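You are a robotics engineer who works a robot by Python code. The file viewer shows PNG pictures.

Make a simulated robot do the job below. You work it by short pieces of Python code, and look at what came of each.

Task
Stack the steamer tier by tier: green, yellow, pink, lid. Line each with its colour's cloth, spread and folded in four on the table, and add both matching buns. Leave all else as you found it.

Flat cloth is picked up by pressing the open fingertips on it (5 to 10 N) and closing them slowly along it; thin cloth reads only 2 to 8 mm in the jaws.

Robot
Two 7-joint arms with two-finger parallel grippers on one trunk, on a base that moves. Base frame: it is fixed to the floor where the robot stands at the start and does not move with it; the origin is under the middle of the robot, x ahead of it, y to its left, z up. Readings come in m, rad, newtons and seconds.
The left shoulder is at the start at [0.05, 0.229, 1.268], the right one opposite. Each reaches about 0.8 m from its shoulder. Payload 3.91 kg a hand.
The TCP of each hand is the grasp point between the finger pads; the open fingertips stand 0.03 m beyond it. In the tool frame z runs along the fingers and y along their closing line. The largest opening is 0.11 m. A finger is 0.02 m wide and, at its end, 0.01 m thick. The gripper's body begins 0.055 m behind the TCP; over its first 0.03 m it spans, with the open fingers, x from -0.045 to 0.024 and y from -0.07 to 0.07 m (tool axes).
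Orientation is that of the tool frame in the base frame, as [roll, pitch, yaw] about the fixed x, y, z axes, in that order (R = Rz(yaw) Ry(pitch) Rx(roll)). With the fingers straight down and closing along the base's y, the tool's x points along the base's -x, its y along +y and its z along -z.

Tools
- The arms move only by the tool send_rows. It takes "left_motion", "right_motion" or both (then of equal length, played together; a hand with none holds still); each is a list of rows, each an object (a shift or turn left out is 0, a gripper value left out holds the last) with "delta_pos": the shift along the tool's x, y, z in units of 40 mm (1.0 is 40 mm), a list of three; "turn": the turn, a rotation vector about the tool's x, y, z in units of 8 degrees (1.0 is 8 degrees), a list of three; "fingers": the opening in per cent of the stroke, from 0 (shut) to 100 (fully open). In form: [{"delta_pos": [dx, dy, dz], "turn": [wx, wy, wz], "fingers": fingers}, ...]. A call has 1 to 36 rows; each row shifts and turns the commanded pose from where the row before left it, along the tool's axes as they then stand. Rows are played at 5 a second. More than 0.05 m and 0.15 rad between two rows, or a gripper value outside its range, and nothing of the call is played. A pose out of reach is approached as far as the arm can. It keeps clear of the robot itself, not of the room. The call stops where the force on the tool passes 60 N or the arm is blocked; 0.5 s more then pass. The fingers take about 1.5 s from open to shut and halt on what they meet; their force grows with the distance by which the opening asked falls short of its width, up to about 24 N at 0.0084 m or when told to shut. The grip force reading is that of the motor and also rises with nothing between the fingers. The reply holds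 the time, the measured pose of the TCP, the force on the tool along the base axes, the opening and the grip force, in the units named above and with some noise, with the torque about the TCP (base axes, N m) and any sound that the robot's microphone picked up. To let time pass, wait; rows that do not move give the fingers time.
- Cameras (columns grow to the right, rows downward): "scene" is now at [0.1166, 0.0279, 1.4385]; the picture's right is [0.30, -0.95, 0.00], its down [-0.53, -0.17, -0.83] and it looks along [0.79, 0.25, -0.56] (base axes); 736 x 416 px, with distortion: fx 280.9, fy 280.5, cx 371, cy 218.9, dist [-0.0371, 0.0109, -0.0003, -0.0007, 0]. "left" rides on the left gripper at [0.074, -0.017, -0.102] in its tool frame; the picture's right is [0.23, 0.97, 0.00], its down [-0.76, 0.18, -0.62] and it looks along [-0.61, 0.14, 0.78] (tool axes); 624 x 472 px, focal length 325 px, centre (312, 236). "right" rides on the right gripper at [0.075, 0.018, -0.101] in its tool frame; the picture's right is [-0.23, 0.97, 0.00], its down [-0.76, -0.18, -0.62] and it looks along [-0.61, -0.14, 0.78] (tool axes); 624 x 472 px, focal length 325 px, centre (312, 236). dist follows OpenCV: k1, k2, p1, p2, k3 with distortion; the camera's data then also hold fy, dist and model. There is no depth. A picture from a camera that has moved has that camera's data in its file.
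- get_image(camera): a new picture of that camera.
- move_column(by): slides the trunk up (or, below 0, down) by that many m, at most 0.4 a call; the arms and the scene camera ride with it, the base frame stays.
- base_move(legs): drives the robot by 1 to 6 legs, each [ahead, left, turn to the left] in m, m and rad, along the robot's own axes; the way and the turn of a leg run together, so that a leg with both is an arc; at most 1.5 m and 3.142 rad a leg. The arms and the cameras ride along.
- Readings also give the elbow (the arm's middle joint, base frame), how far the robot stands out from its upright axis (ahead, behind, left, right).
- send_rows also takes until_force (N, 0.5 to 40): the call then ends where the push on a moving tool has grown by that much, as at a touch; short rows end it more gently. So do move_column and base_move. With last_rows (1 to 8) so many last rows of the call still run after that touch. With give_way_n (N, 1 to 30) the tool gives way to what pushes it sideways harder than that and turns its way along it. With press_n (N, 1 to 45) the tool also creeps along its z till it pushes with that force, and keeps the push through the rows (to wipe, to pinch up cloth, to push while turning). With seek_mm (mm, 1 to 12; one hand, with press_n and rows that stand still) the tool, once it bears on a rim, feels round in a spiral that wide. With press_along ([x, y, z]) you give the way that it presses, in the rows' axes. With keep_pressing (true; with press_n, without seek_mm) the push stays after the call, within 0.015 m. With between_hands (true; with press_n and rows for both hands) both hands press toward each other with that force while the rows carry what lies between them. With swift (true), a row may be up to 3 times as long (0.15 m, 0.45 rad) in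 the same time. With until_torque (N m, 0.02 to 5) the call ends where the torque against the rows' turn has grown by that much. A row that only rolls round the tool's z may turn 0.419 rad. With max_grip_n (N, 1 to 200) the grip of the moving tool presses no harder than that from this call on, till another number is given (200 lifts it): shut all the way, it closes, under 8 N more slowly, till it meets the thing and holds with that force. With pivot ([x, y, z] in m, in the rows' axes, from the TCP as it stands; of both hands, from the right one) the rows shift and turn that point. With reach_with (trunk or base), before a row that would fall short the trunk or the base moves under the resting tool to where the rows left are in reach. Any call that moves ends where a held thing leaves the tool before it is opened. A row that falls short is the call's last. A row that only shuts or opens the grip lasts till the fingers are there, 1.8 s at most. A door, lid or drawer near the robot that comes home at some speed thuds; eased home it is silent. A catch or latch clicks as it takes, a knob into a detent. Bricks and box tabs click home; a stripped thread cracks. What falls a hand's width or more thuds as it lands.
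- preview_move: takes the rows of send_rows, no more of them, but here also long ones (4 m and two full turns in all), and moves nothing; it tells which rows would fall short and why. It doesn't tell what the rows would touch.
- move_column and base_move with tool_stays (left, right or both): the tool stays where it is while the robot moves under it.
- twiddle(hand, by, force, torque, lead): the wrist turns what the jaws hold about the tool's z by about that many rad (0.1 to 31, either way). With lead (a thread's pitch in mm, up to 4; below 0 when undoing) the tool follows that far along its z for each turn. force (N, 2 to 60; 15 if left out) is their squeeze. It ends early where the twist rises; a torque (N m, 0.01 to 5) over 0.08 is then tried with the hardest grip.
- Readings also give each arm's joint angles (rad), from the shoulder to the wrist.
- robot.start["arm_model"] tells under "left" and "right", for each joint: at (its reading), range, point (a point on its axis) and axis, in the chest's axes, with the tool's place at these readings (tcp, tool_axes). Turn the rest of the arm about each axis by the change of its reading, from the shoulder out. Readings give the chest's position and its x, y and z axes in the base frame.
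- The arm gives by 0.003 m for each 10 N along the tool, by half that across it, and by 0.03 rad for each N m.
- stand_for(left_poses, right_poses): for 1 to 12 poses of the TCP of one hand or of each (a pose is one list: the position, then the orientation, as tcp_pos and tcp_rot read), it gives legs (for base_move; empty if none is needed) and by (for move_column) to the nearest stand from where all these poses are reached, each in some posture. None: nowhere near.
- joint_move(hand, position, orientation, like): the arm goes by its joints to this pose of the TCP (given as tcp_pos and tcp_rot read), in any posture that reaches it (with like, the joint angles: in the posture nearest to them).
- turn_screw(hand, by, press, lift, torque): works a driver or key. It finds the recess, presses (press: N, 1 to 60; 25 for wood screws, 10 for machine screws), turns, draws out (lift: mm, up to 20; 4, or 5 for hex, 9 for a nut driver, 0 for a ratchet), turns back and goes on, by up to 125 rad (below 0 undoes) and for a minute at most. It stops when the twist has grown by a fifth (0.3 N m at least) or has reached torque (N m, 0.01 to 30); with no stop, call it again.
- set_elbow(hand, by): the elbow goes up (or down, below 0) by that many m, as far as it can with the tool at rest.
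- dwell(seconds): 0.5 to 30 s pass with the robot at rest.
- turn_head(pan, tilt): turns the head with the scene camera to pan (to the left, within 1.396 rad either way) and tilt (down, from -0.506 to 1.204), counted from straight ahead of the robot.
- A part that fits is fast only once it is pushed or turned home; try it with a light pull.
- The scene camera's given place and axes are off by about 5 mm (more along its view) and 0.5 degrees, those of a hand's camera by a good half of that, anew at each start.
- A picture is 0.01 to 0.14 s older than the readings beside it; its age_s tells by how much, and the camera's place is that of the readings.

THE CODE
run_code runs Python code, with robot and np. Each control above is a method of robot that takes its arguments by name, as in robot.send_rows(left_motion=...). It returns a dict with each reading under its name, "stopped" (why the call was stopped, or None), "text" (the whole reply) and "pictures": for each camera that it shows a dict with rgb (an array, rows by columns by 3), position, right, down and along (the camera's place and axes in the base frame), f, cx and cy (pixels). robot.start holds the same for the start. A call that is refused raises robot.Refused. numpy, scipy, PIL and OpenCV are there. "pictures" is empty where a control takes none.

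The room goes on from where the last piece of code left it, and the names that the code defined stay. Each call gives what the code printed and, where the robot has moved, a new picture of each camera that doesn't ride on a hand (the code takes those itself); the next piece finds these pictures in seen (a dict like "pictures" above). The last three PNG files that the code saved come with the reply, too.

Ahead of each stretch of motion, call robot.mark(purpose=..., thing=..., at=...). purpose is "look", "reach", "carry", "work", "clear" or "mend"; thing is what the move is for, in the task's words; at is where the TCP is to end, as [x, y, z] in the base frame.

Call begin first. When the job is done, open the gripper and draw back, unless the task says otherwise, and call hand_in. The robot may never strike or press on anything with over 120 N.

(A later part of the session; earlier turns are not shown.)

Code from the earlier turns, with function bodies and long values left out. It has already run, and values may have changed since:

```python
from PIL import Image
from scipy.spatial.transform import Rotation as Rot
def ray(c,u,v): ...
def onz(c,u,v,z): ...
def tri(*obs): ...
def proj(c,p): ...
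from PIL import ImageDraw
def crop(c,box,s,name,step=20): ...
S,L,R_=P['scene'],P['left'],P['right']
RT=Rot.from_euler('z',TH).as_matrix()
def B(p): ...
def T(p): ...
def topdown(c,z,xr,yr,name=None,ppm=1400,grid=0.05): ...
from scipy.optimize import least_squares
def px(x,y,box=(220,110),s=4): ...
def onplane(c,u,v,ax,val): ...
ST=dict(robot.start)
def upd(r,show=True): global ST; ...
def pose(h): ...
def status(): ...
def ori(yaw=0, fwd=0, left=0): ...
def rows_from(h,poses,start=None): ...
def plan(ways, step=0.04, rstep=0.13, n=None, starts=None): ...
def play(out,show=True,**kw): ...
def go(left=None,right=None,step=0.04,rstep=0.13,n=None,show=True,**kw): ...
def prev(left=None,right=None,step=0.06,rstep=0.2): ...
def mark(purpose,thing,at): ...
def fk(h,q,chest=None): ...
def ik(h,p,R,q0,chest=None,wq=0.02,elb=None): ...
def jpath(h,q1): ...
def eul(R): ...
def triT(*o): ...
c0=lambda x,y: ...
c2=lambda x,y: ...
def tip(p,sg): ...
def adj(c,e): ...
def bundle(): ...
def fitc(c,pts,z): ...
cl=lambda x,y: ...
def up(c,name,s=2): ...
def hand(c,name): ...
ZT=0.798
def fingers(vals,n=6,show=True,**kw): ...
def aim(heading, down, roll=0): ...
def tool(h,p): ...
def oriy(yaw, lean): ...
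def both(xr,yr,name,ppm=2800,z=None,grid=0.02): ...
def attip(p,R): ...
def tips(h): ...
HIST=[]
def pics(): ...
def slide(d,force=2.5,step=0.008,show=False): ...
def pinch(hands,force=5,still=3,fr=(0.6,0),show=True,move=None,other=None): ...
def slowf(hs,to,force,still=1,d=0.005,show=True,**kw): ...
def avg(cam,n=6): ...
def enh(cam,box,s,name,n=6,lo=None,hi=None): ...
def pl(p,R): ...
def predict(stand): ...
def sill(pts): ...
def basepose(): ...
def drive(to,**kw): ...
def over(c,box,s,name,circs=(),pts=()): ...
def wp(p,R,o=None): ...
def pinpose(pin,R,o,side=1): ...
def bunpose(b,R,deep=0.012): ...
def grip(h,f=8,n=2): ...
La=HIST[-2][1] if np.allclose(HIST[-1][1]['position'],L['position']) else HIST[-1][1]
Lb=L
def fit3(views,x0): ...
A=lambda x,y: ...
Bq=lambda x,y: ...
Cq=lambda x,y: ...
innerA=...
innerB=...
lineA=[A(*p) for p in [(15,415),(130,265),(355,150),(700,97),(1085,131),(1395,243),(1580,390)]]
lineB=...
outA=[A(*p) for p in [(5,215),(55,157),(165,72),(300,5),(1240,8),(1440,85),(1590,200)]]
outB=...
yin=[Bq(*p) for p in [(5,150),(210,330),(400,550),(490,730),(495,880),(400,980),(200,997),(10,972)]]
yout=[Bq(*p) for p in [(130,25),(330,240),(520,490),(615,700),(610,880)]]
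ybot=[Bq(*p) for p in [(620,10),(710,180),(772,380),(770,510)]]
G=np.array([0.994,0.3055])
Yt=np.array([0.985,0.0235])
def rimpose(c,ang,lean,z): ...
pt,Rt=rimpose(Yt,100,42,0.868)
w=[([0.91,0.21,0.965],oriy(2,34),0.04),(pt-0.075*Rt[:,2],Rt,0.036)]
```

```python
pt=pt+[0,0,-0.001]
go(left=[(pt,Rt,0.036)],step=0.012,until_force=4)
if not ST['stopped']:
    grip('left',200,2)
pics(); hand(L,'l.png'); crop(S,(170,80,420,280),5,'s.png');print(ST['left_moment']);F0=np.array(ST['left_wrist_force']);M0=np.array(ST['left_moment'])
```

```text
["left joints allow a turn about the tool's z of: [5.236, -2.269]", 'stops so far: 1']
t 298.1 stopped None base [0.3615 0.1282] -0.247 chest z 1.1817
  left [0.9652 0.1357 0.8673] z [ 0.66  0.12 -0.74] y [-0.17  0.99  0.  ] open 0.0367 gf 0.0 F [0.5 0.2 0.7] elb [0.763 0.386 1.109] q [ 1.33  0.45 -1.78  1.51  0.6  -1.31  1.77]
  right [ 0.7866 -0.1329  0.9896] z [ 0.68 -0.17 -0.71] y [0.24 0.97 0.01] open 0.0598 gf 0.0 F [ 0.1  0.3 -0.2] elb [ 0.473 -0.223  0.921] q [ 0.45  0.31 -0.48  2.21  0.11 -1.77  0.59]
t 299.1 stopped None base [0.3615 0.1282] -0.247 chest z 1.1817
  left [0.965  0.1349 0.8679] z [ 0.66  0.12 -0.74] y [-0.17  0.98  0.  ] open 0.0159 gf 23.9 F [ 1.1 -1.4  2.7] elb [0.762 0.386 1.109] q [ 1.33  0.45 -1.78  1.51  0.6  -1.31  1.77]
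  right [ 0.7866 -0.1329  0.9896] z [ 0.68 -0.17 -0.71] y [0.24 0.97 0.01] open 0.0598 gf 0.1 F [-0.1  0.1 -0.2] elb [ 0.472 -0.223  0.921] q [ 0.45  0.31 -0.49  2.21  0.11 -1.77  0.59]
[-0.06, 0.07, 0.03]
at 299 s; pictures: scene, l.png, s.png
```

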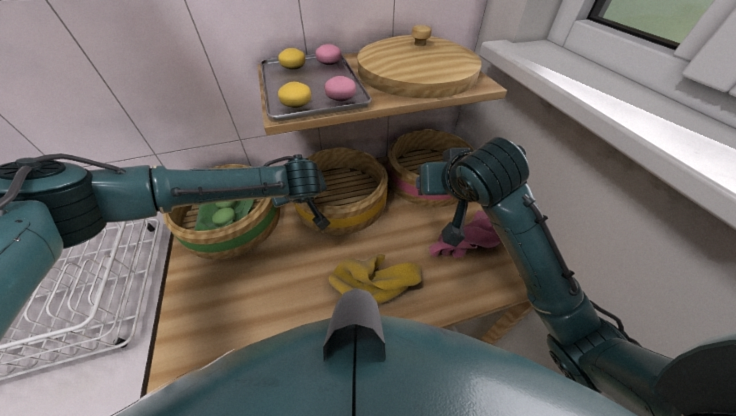

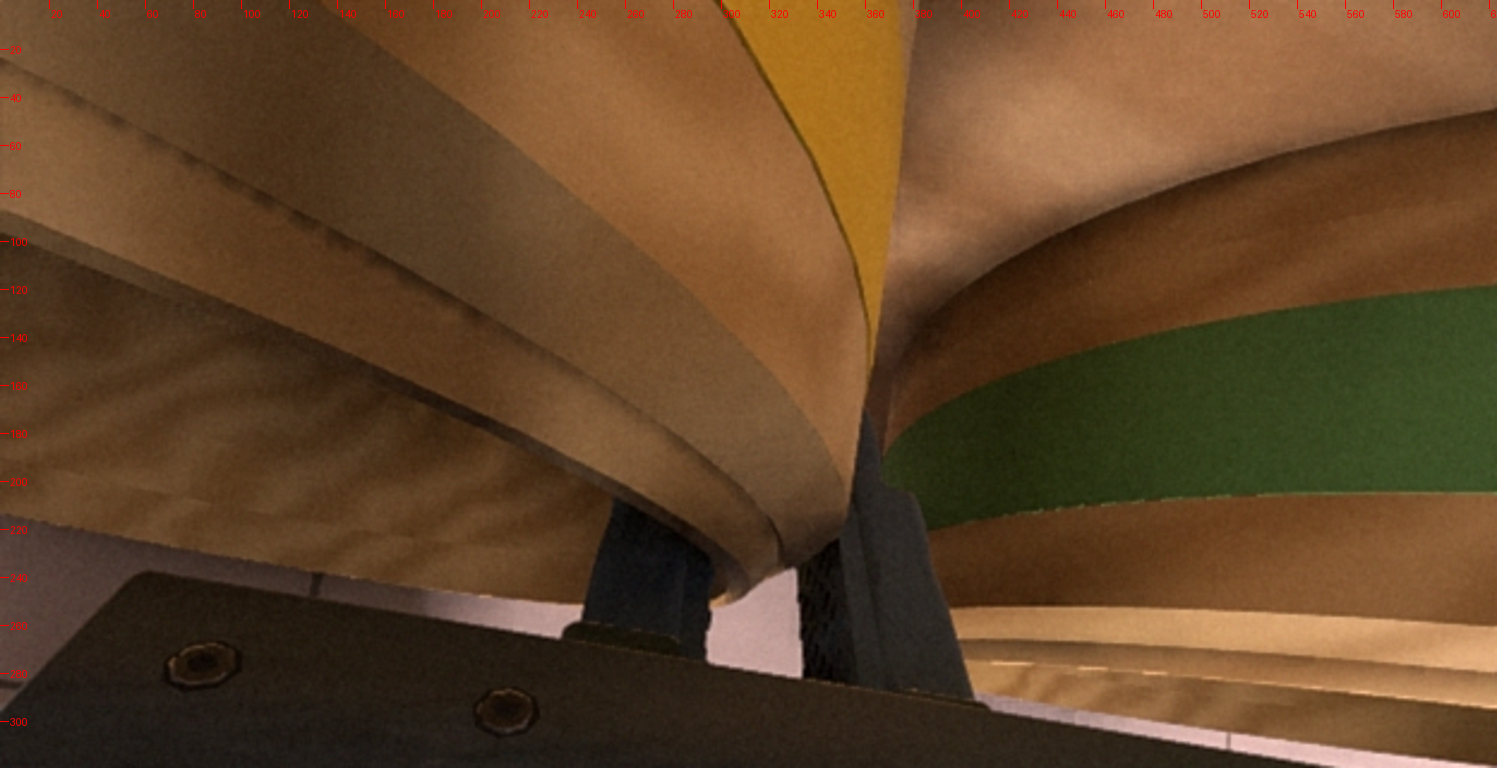

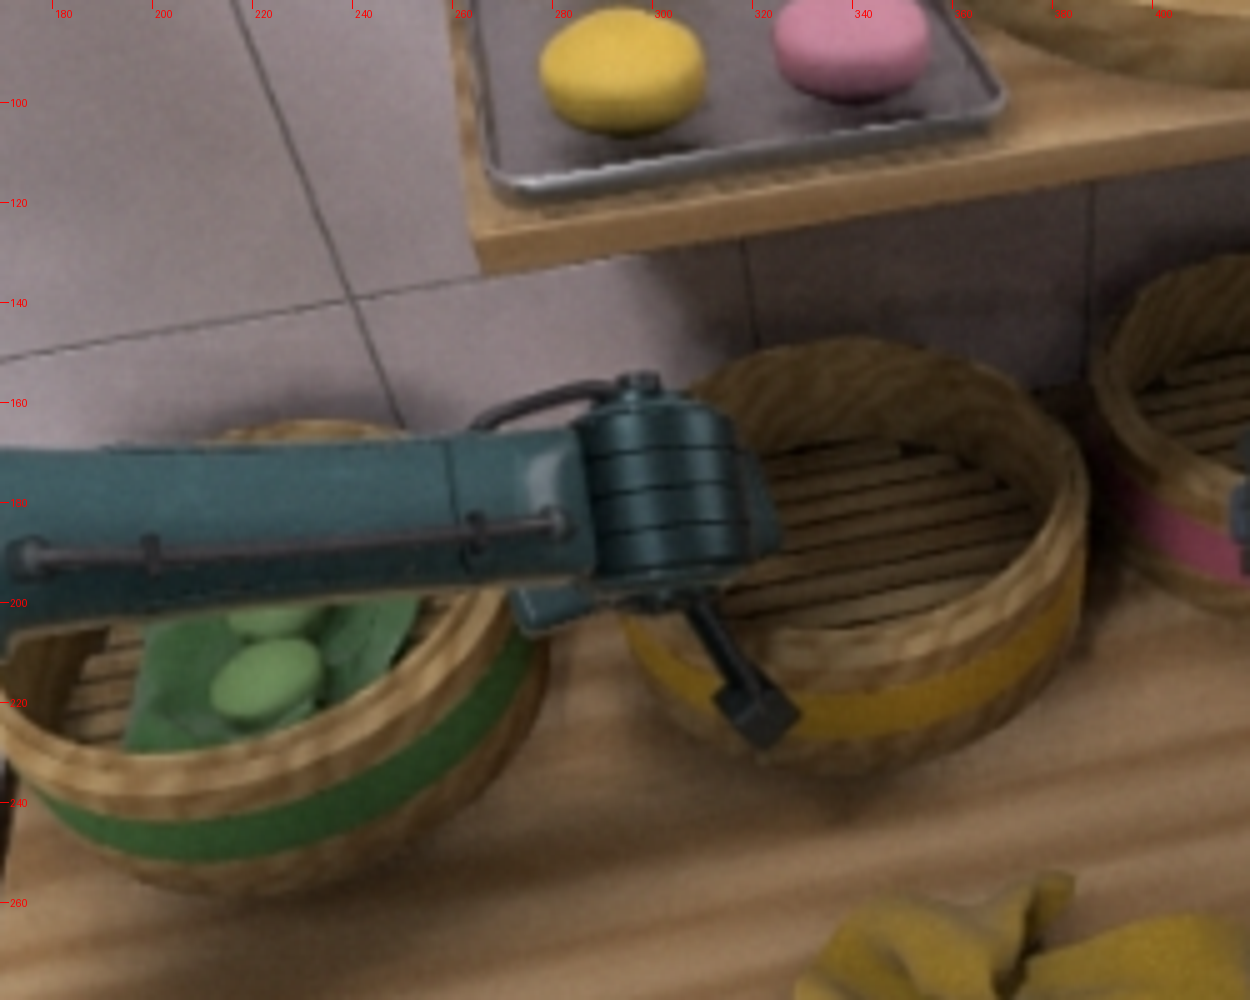

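```python
Sg=S;Lg=L;pg=pose('left')[0].copy()
mark('carry','yellow tier',[0.974,0.417,0.945])
go(left=[(pg+[-0.004,0.001,0.012],Rt,None),(pg+[-0.04,0.004,0.04],Rt,None)],step=0.012)
pics(); hand(L,'l.png'); crop(S,(170,80,420,280),5,'s.png');print(ST['left_moment'],ST['left_wrist_force']); hand(R_,'r.png')
```

```text
["left joints allow a turn about the tool's z of: [5.236, -2.269]", 'stops so far: 1']
t 301.1 stopped None base [0.3615 0.1282] -0.247 chest z 1.1817
  left [0.9252 0.1402 0.9067] z [ 0.66  0.11 -0.74] y [-0.17  0.98 -0.  ] open 0.0156 gf 23.9 F [ 0.5  0.4 -1.6] elb [0.762 0.407 1.123] q [ 1.37  0.52 -1.75  1.74  0.61 -1.47  1.81]
  right [ 0.7868 -0.1329  0.9895] z [ 0.68 -0.17 -0.71] y [0.24 0.97 0.01] open 0.0598 gf 0.1 F [-0.3  0.4 -0.2] elb [ 0.473 -0.223  0.921] q [ 0.45  0.31 -0.48  2.21  0.11 -1.77  0.59]
[0.15, 0.21, -0.03] [0.4, 0.5, -1.6]
at 301 s; pictures: scene, l.png, s.png, r.png
```

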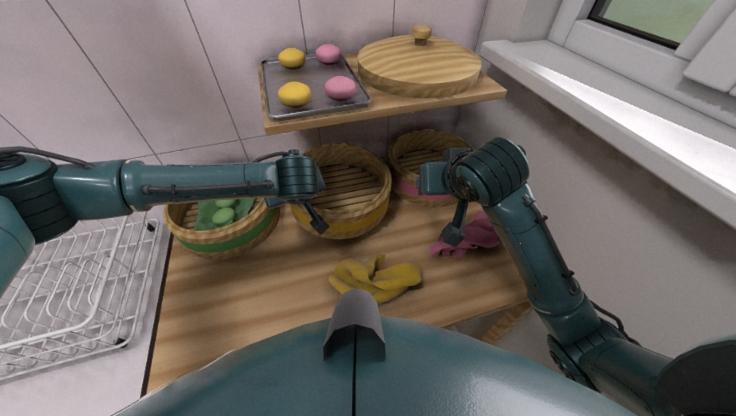

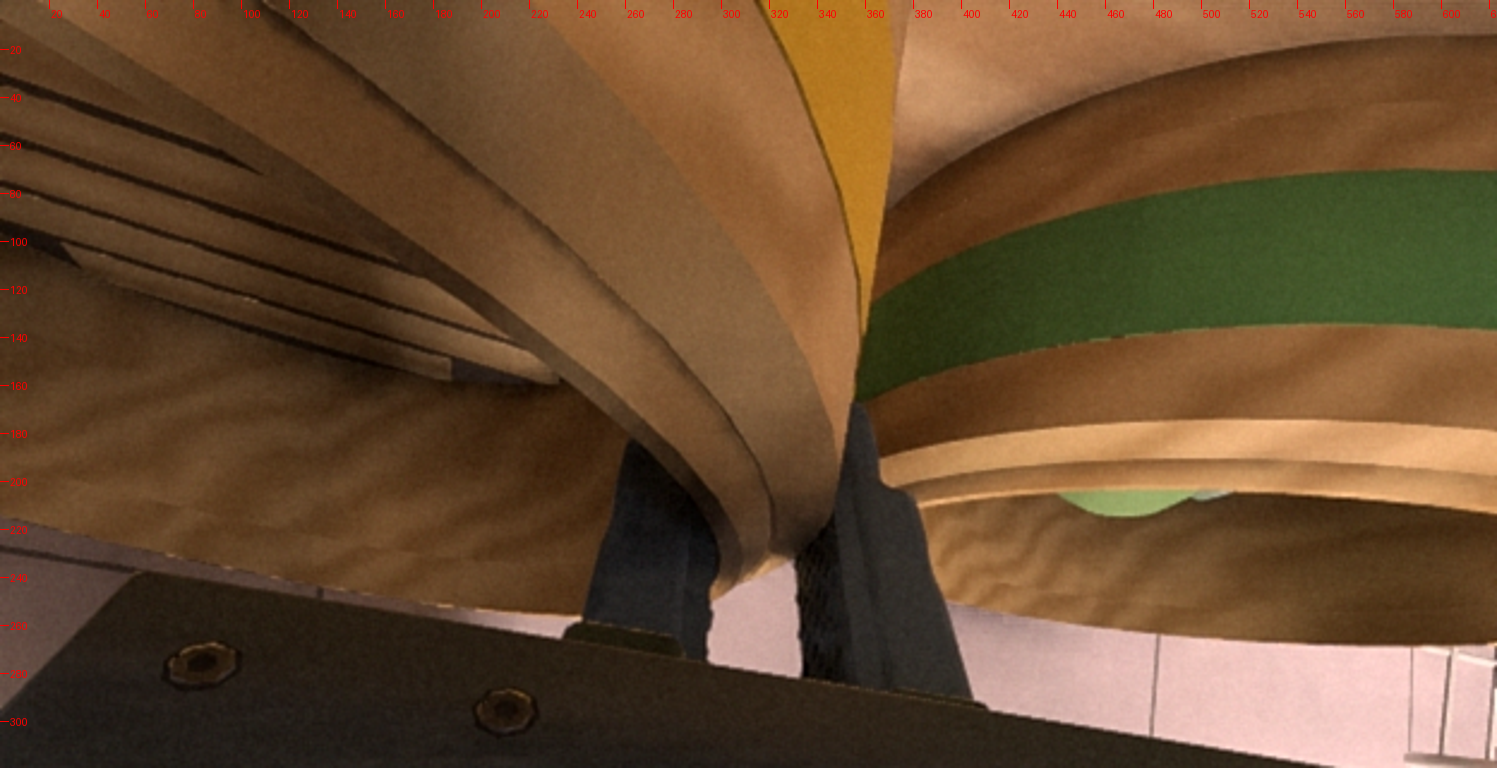

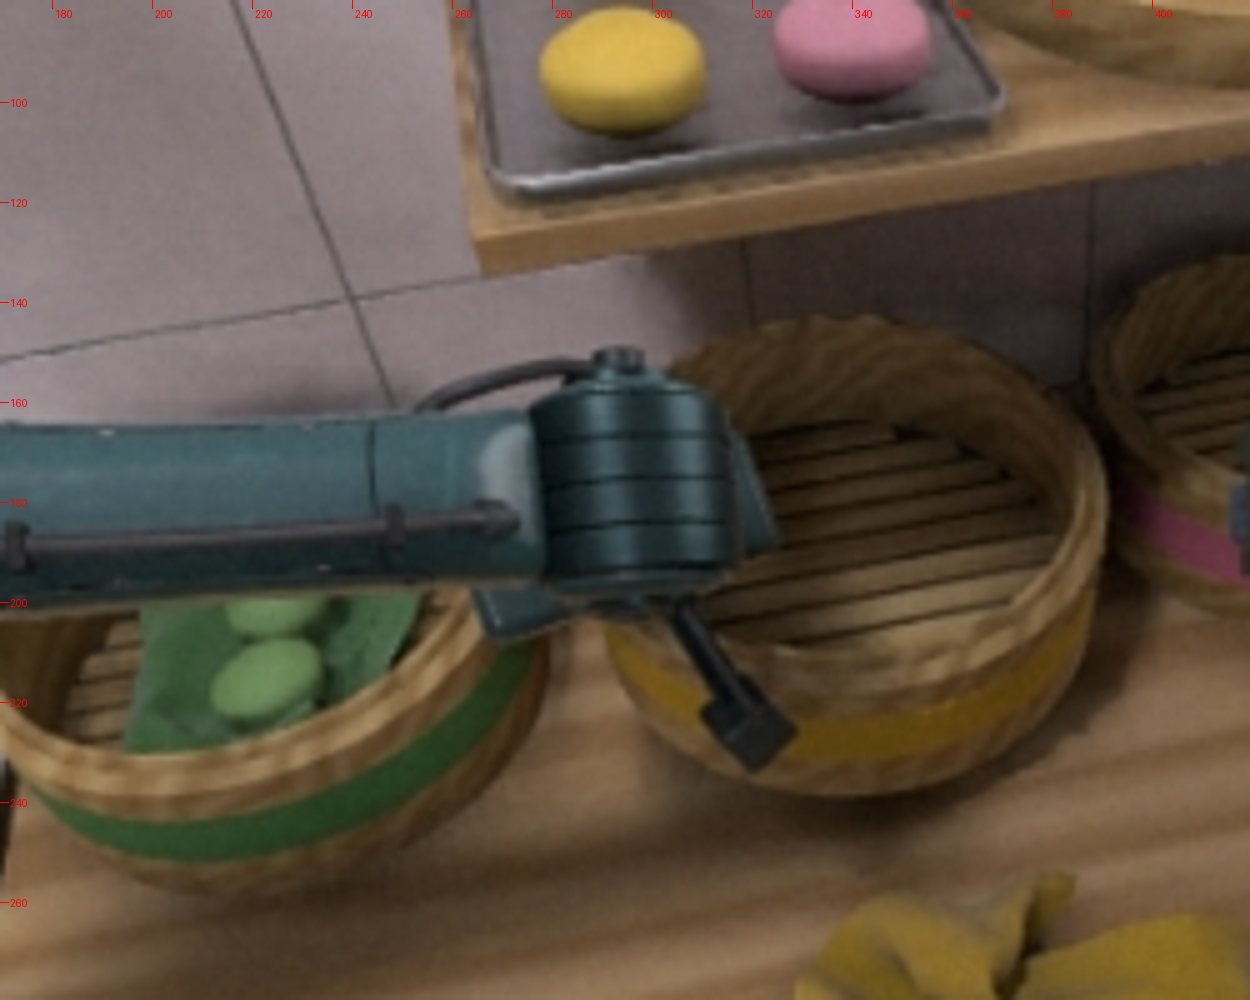

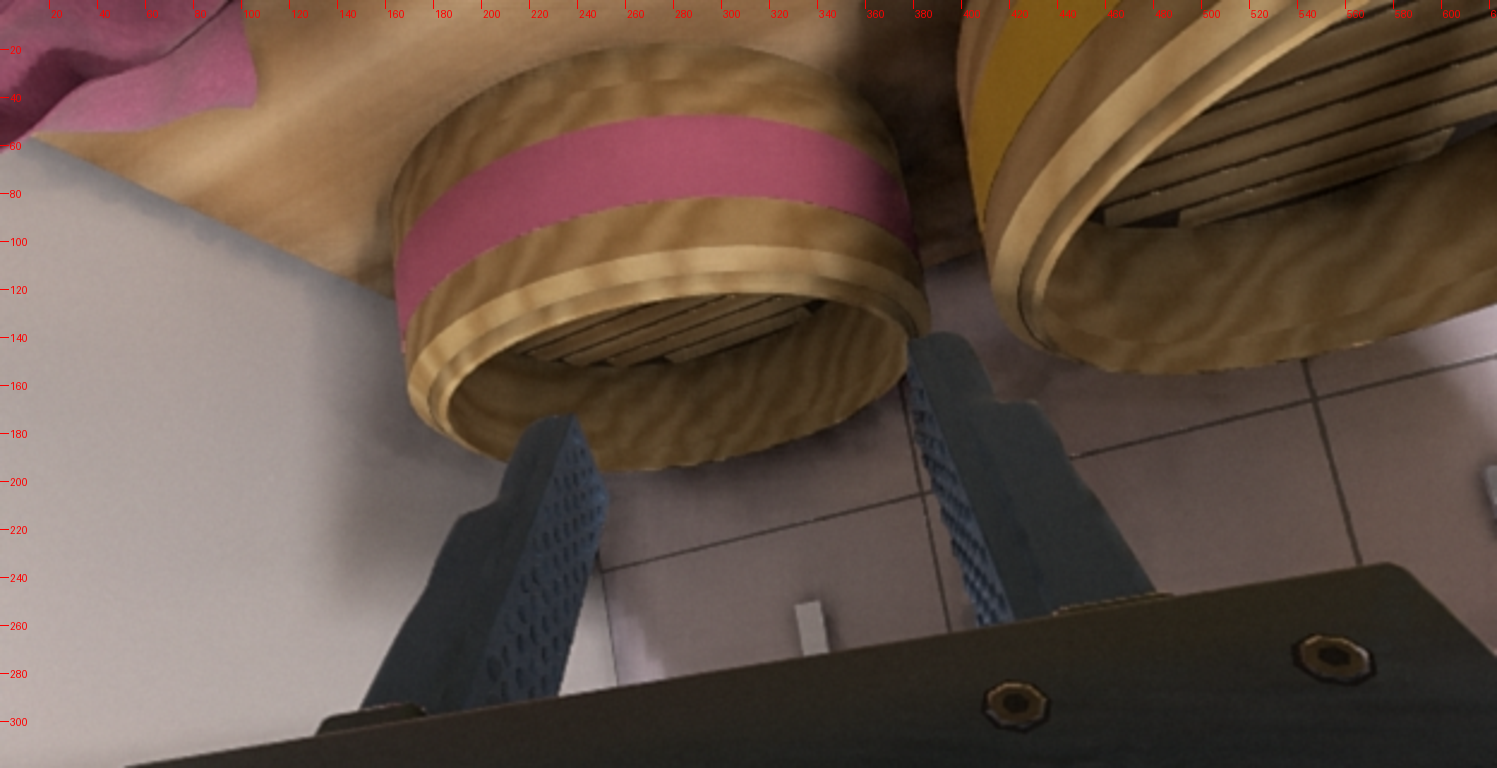

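```python
AA=np.linspace(0,2*np.pi,1441)
def ring(a,r,dz=0):
    Rm=Rot.from_rotvec([a[3],a[4],0]).as_matrix()
    return (np.c_[r*np.cos(AA),r*np.sin(AA),np.full_like(AA,dz)]@Rm.T+a[:3])
def fitring(obs,x0,level=False):
    # obs: (cam,pts,r,dz,weight)
    def res(x):
        a=np.r_[x,0,0] if level else x;out=[]
        for c,pts,r,dz,wt in obs:
            P=ring(a,r,dz)@RT.T;ok=(P-c['position'])@c['along']>0.01;uv=proj(c,P[ok])
            for p in pts:
                d=uv-p;i=int(np.argmin((d**2).sum(1)));i=min(max(i,1),len(uv)-2);t=uv[i+1]-uv[i-1];t/=np.linalg.norm(t)
                out.append(wt*(d[i,0]*t[1]-d[i,1]*t[0])*np.linalg.norm(P[ok][i]-c['position'])/c['f']*1000)
        return np.array(out)
    f=least_squares(res,x0,diff_step=None,x_scale=0.01);return f.x,f.fun.round(1)
H=lambda x,y:(x/2.4-.5,y/2.4-.5)
def SC(box,s): return lambda x,y:(box[0]+x/s-.5,box[1]+y/s-.5)
sc=SC((170,80),5)
oL=[H(*p) for p in [(5,25),(250,168),(430,285),(560,380),(680,490),(718,560),(575,615),(300,583),(5,517)]]
oR=[H(*p) for p in [(1365,5),(1200,112),(1100,210),(1045,305),(1070,357),(1200,373),(1350,345),(1490,306)]]
oS=[sc(*p) for p in [(840,315),(960,340),(1050,420),(1072,510),(1020,600),(900,645),(780,647),(700,350)]]
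a,e=fitring([(L,oL,0.106,0,1),(R_,oR,0.106,0,0.5),(S,oS,0.106,0,0.4)],np.array([0.945,0.03,0.92,0.05,0]))
print(a[:3].round(4),np.degrees(a[3:]).round(2),e)
for obs in ([(L,oL,0.106,0,1)],[(R_,oR,0.106,0,0.5),(S,oS,0.106,0,0.4)]):
    b,e=fitring(obs,a);print(b[:3].round(4),np.degrees(b[3:]).round(2),e)
oLg=[H(*p) for p in [(5,235),(250,325),(430,400),(600,495),(700,560),(575,603),(300,572),(5,515)]]
b,e=fitring([(Lg,oLg,0.106,0,1)],np.array([0.98,0.025,0.884,0.0,0]));print(b[:3].round(4),np.degrees(b[3:]).round(2),e)
```

```text
[0.9481 0.03   0.9142] [ 2.29 -4.06] [-0.2 -0.1 -0.2 -0.2  0.1  1.2 -0.2 -0.3 -0.5  0.6  0.6 -0.4  0.1  1.1
  0.7 -0.3 -0.   1.2  0.7 -0.8  0.2  1.3 -0.  -0.1  0.5]
[0.9437 0.0299 0.9151] [ 2.25 -3.4 ] [ 0.   0.1 -0.  -0.1 -0.1  0.1 -0.2  0.3 -0.1]
[0.9493 0.0296 0.9133] [ 1.62 -4.75] [-0.1  0.2 -0.6 -0.1  0.5 -0.  -0.7  0.   0.7  0.2 -1.1  0.2  1.4 -0.2
 -0.3  0.3]
[0.9955 0.0265 0.8786] [-0.01 -0.18] [-0.2  0.2  0.3 -0.6  0.2 -0.3  0.4 -0.2]
at 301 s; pictures: none, as the robot has not moved
```

```python
a=np.r_[0.9465,0.030,0.9145,np.radians([2.2,-3.9])]
def level(a,h='left'):
    p,R=pose(h);Ri=Rot.from_rotvec([a[3],a[4],0]).inv().as_matrix()
    return Ri@R,Ri@(a[:3]-p)
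Rl,off=level(a);print(off)
tgt=np.r_[G,0.984]-off
w=[([0.915,0.15,0.955],Rl,None),([0.915,0.19,0.985],Rl,None),([0.935,0.32,0.987],Rl,None),(tgt,Rl,None)]
prev(left=w)
go(left=w,step=0.025)
pics(); a0=np.r_[pose('left')[0]+off,0,0]
def ringover(c,box,s,name,items):
    crop(c,box,s,name,10 if s>5 else 20);im=Image.open(name);d=ImageDraw.Draw(im)
    for a,r,dz,col in items:
        P=ring(a,r,dz)[::20]@RT.T;ok=(P-c['position'])@c['along']>0.01
        for u,v in proj(c,P[ok]):
            X=(u+.5-box[0])*s;Y=(v+.5-box[1])*s;d.ellipse([X-1.5,Y-1.5,X+1.5,Y+1.5],fill=col)
    im.save(name)
aG=np.r_[G,0.884,0,0]
it=[(a0,0.106,0,'red'),(a0,0.1215,-0.086,'cyan'),(aG,0.1215,-0.01,'blue')]
ringover(L,(0,0,624,320),2.4,'l.png',it);ringover(S,(120,110,320,280),6,'s.png',it);hand(R_,'r.png')
```

```text
[ 0.0219 -0.1099  0.0106]
every row is in reach
["left joints allow a turn about the tool's z of: [4.363, -1.745]", 'stops so far: 1']
t 304.6 stopped None base [0.3615 0.1282] -0.247 chest z 1.1813
  left [0.9707 0.4157 0.9733] z [ 0.61  0.09 -0.79] y [-0.18  0.98 -0.03] open 0.0156 gf 23.9 F [ 0.3 -0.1 -1.8] elb [0.636 0.599 1.171] q [ 1.49  1.29 -1.66  1.85  0.9  -1.08  1.2 ]
  right [ 0.7868 -0.1329  0.9895] z [ 0.68 -0.17 -0.71] y [0.24 0.97 0.01] open 0.0598 gf 0.1 F [ 0.   0.  -0.1] elb [ 0.473 -0.223  0.921] q [ 0.45  0.31 -0.48  2.21  0.11 -1.77  0.59]
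at 305 s; pictures: scene, l.png, s.png, r.png
```

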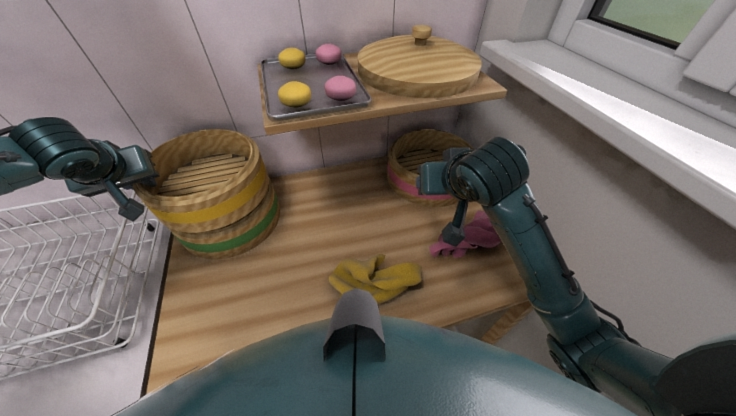

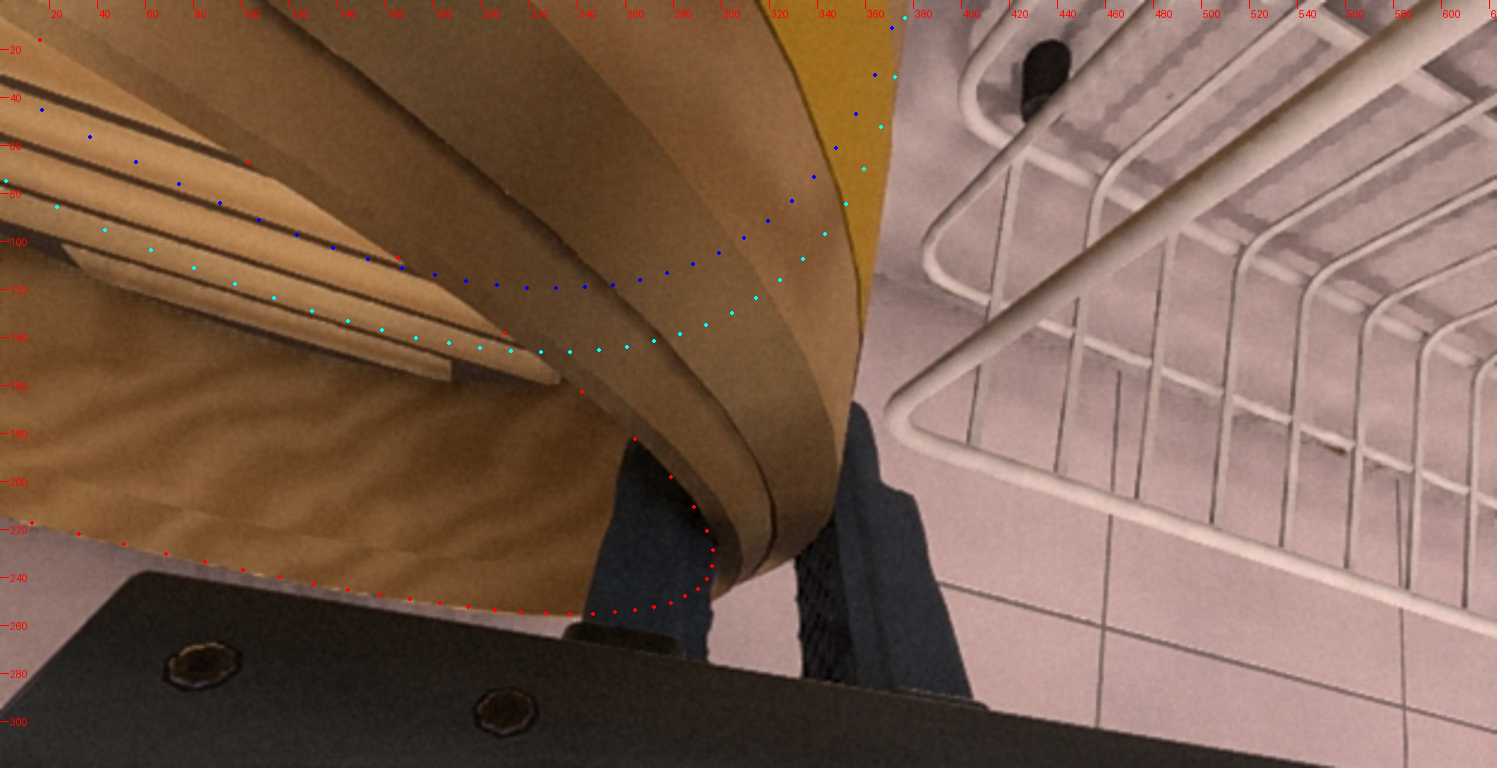

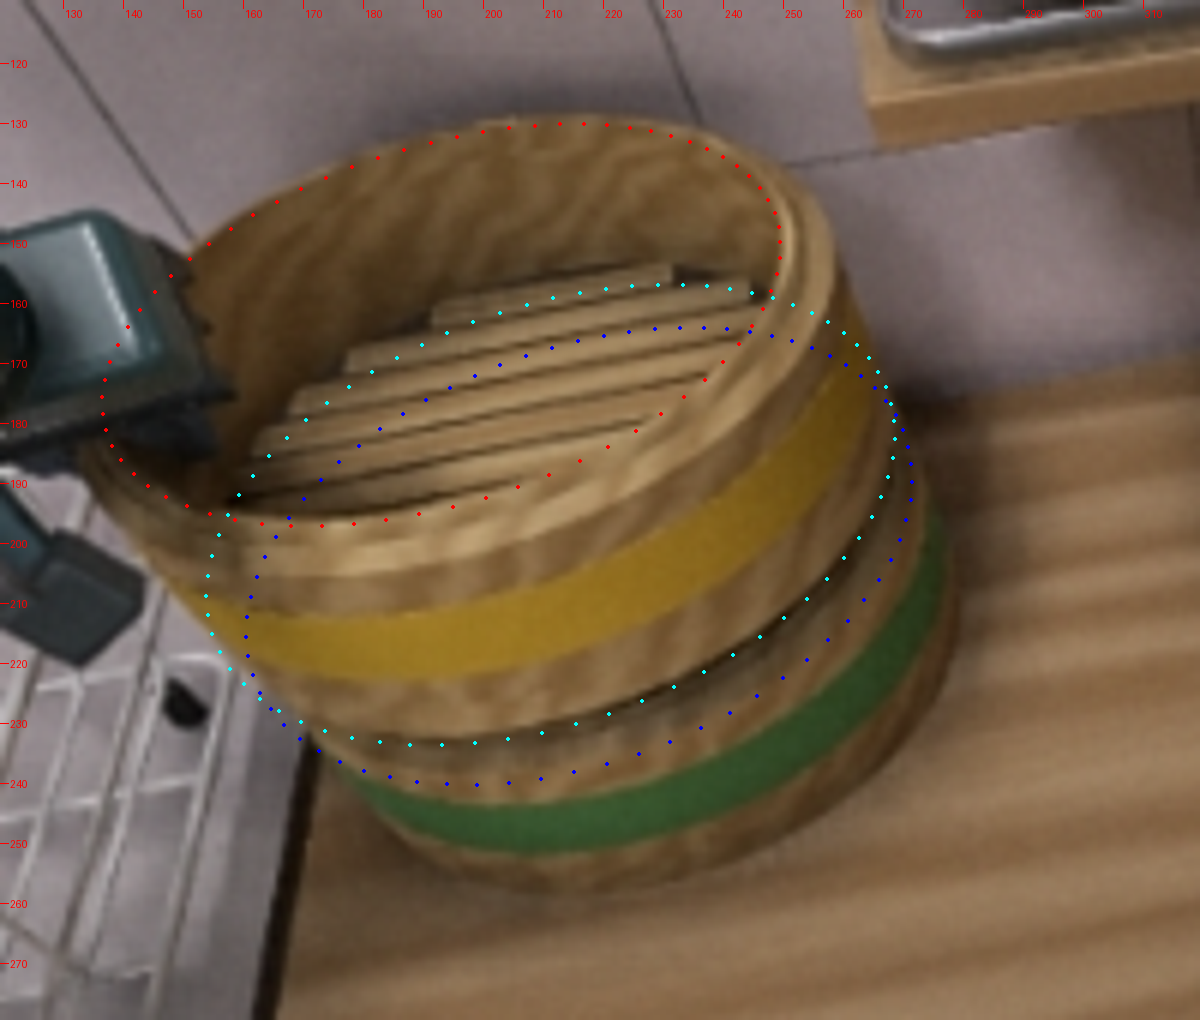

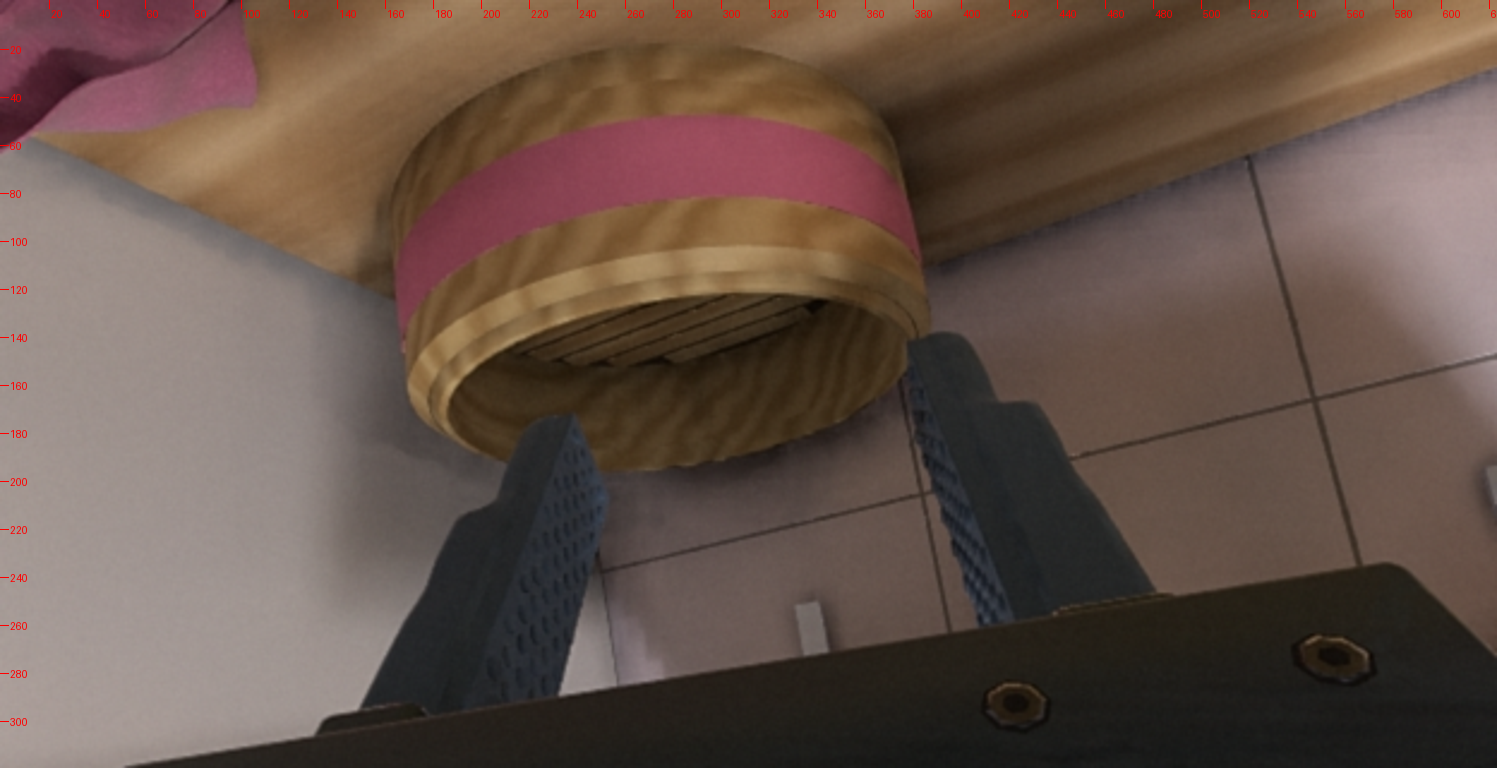

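```python
p=np.r_[G+[0.0005,0.001],0.984]-off
go(left=[(p+[0,0,-0.008],Rl,None),(p+[0,0,-0.034],Rl,None)],step=0.006,until_force=4)
print(ST['left_moment'],ST['left_wrist_force'],pose('left')[0]+off)
pics(); a0=np.r_[pose('left')[0]+off,0,0]
it=[(np.r_[G,0.962,0,0],0.106,0,'red'),(aG,0.1215,-0.01,'blue')]
ringover(L,(0,0,624,320),2.4,'l.png',it);crop(S,(120,110,320,280),6,'s.png')
```

```text
["left joints allow a turn about the tool's z of: [4.363, -1.745]", 'stops so far: 1', "stopped in row 7 (left hand): the force on the tool changed by as much as was asked; the commanded pose now lies on the row's line, as far along as the tool got"]
t 306.6 stopped stopped in row 7 (left hand): the force on the tool changed by as much as was asked; the commanded pose now lies on the row's line, as far along as the tool got base [0.3615 0.1282] -0.247 chest z 1.1812
  left [0.973  0.4161 0.9474] z [ 0.61  0.08 -0.79] y [-0.17  0.99 -0.03] open 0.0156 gf 23.7 F [ 0.1  0.3 -1.1] elb [0.639 0.597 1.164] q [ 1.43  1.27 -1.67  1.82  0.86 -1.02  1.22]
  right [ 0.7867 -0.133   0.9894] z [ 0.68 -0.17 -0.71] y [0.24 0.97 0.01] open 0.0598 gf 0.1 F [ 0.1 -0.   0. ] elb [ 0.473 -0.223  0.921] q [ 0.45  0.31 -0.48  2.21  0.11 -1.77  0.59]
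[0.17, 0.09, -0.01] [0.0, 0.3, -1.1] [0.9949 0.3063 0.958 ]
at 307 s; pictures: scene, l.png, s.png
```

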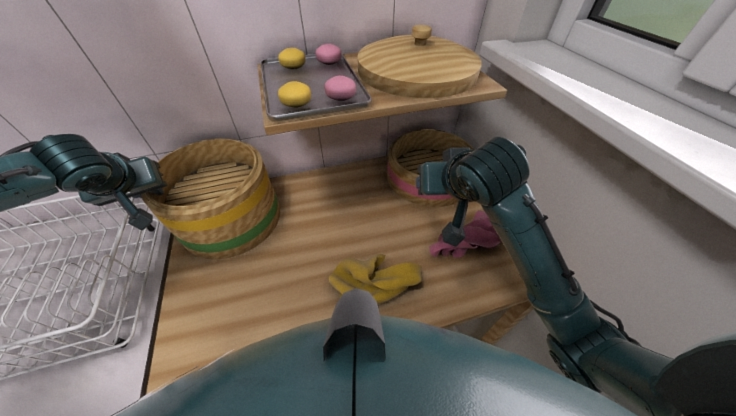

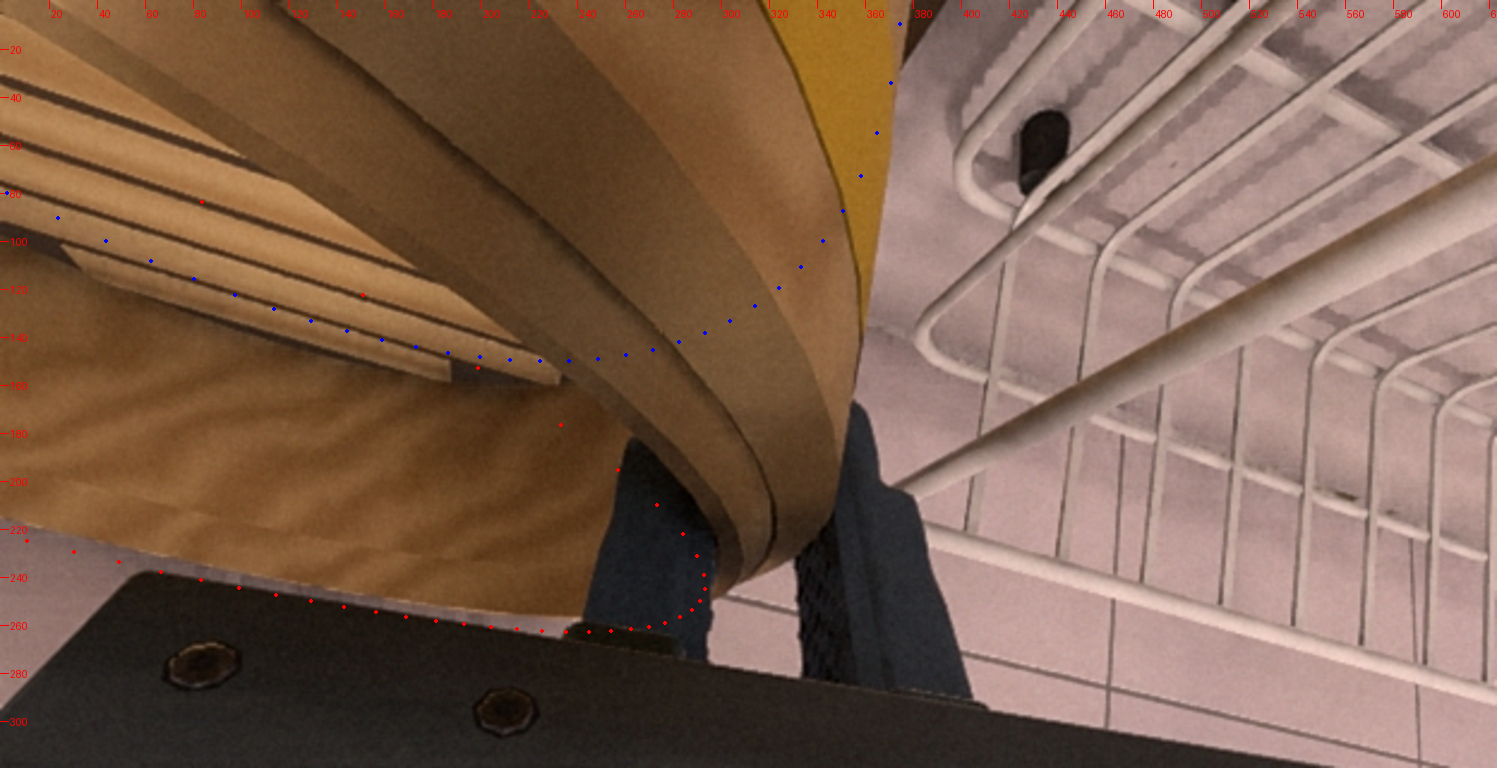

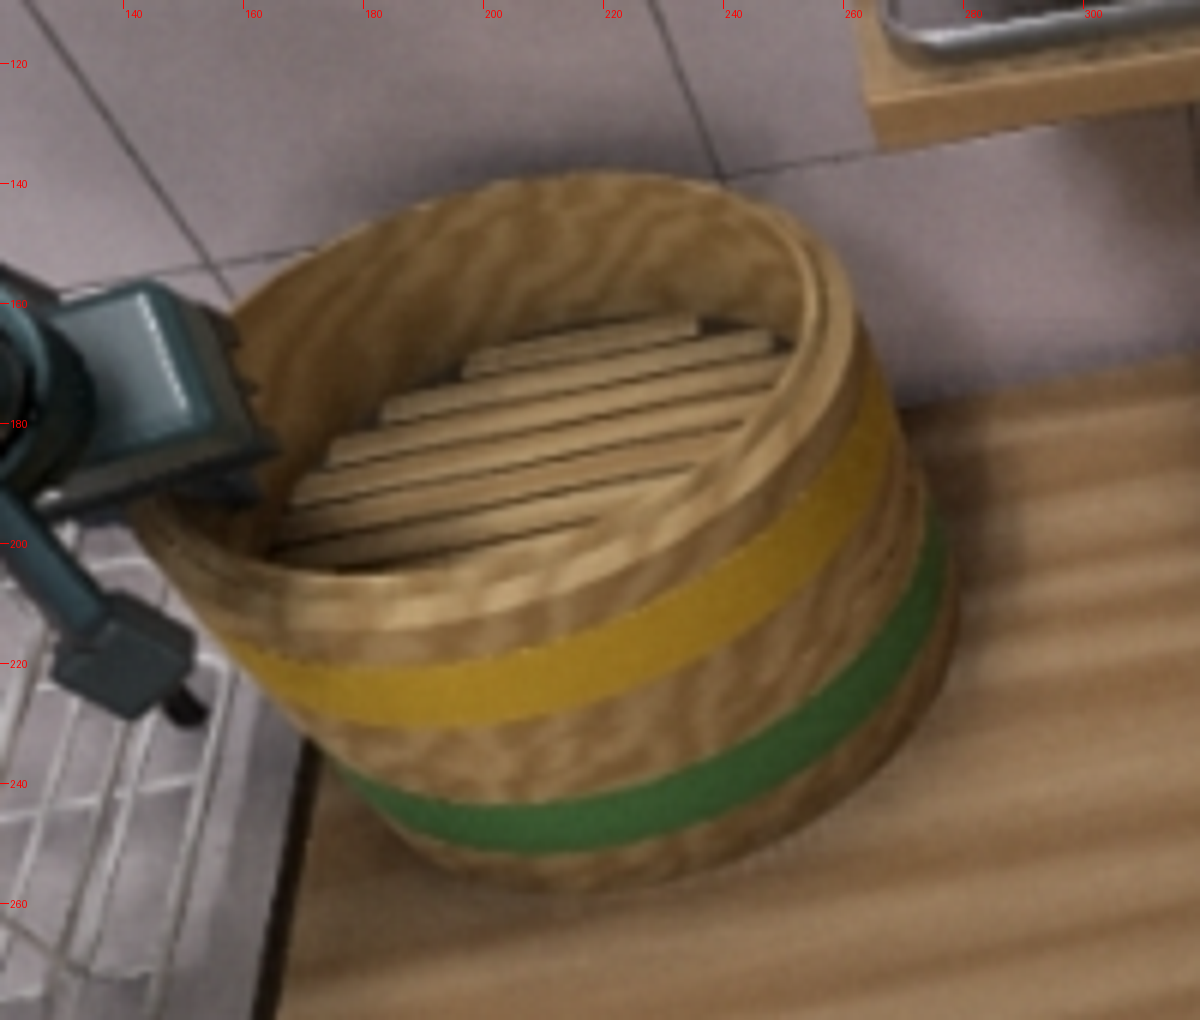

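```python
mark('clear','yellow tier',[0.80,0.17,1.03])
go(left=[(None,None,0.036)],n=1,show=False)
p=pose('left')[0]
go(left=[(p-0.07*Rl[:,2],Rl,0.036),([0.85,0.34,1.04],oriy(-5,25),0.036),([0.79,0.17,1.03],oriy(-30,10),0.03)])
pics(); crop(S,(120,110,320,280),6,'s.png'); hand(L,'l.png')
predict((0.258,0.265,0))
```

```text
['left_mean force: [0.2, 0.16, 0.09]', 'right_mean force: [0.12, -0.13, -0.12]', "left joints allow a turn about the tool's z of: [4.363, -1.745]", 'stops so far: 1']
["left joints allow a turn about the tool's z of: [4.014, -1.92]", 'stops so far: 1']
t 309.8 stopped None base [0.3615 0.1282] -0.247 chest z 1.181
  left [0.7907 0.168  1.0292] z [ 0.15 -0.08 -0.99] y [0.5  0.87 0.  ] open 0.0296 gf 0.0 F [-0.2 -0.3  0.1] elb [0.739 0.483 1.199] q [ 1.64  0.78 -1.53  2.1   1.52 -1.54  1.04]
  right [ 0.7867 -0.1331  0.9895] z [ 0.68 -0.17 -0.71] y [0.24 0.97 0.01] open 0.0598 gf 0.1 F [-0.2  0.   0. ] elb [ 0.473 -0.223  0.921] q [ 0.45  0.31 -0.48  2.21  0.11 -1.77  0.59]
left shoulder [0.306 0.496 1.181] elbow [0.538 0.702 1.199] wrist [0.634 0.417 1.217] tcp [0.664 0.409 1.029]
right shoulder [0.307 0.038 1.181] elbow [ 0.452 -0.049  0.921] wrist [0.601 0.114 1.125] tcp [0.734 0.115 0.99 ]
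at 310 s; pictures: scene, s.png, l.png
```

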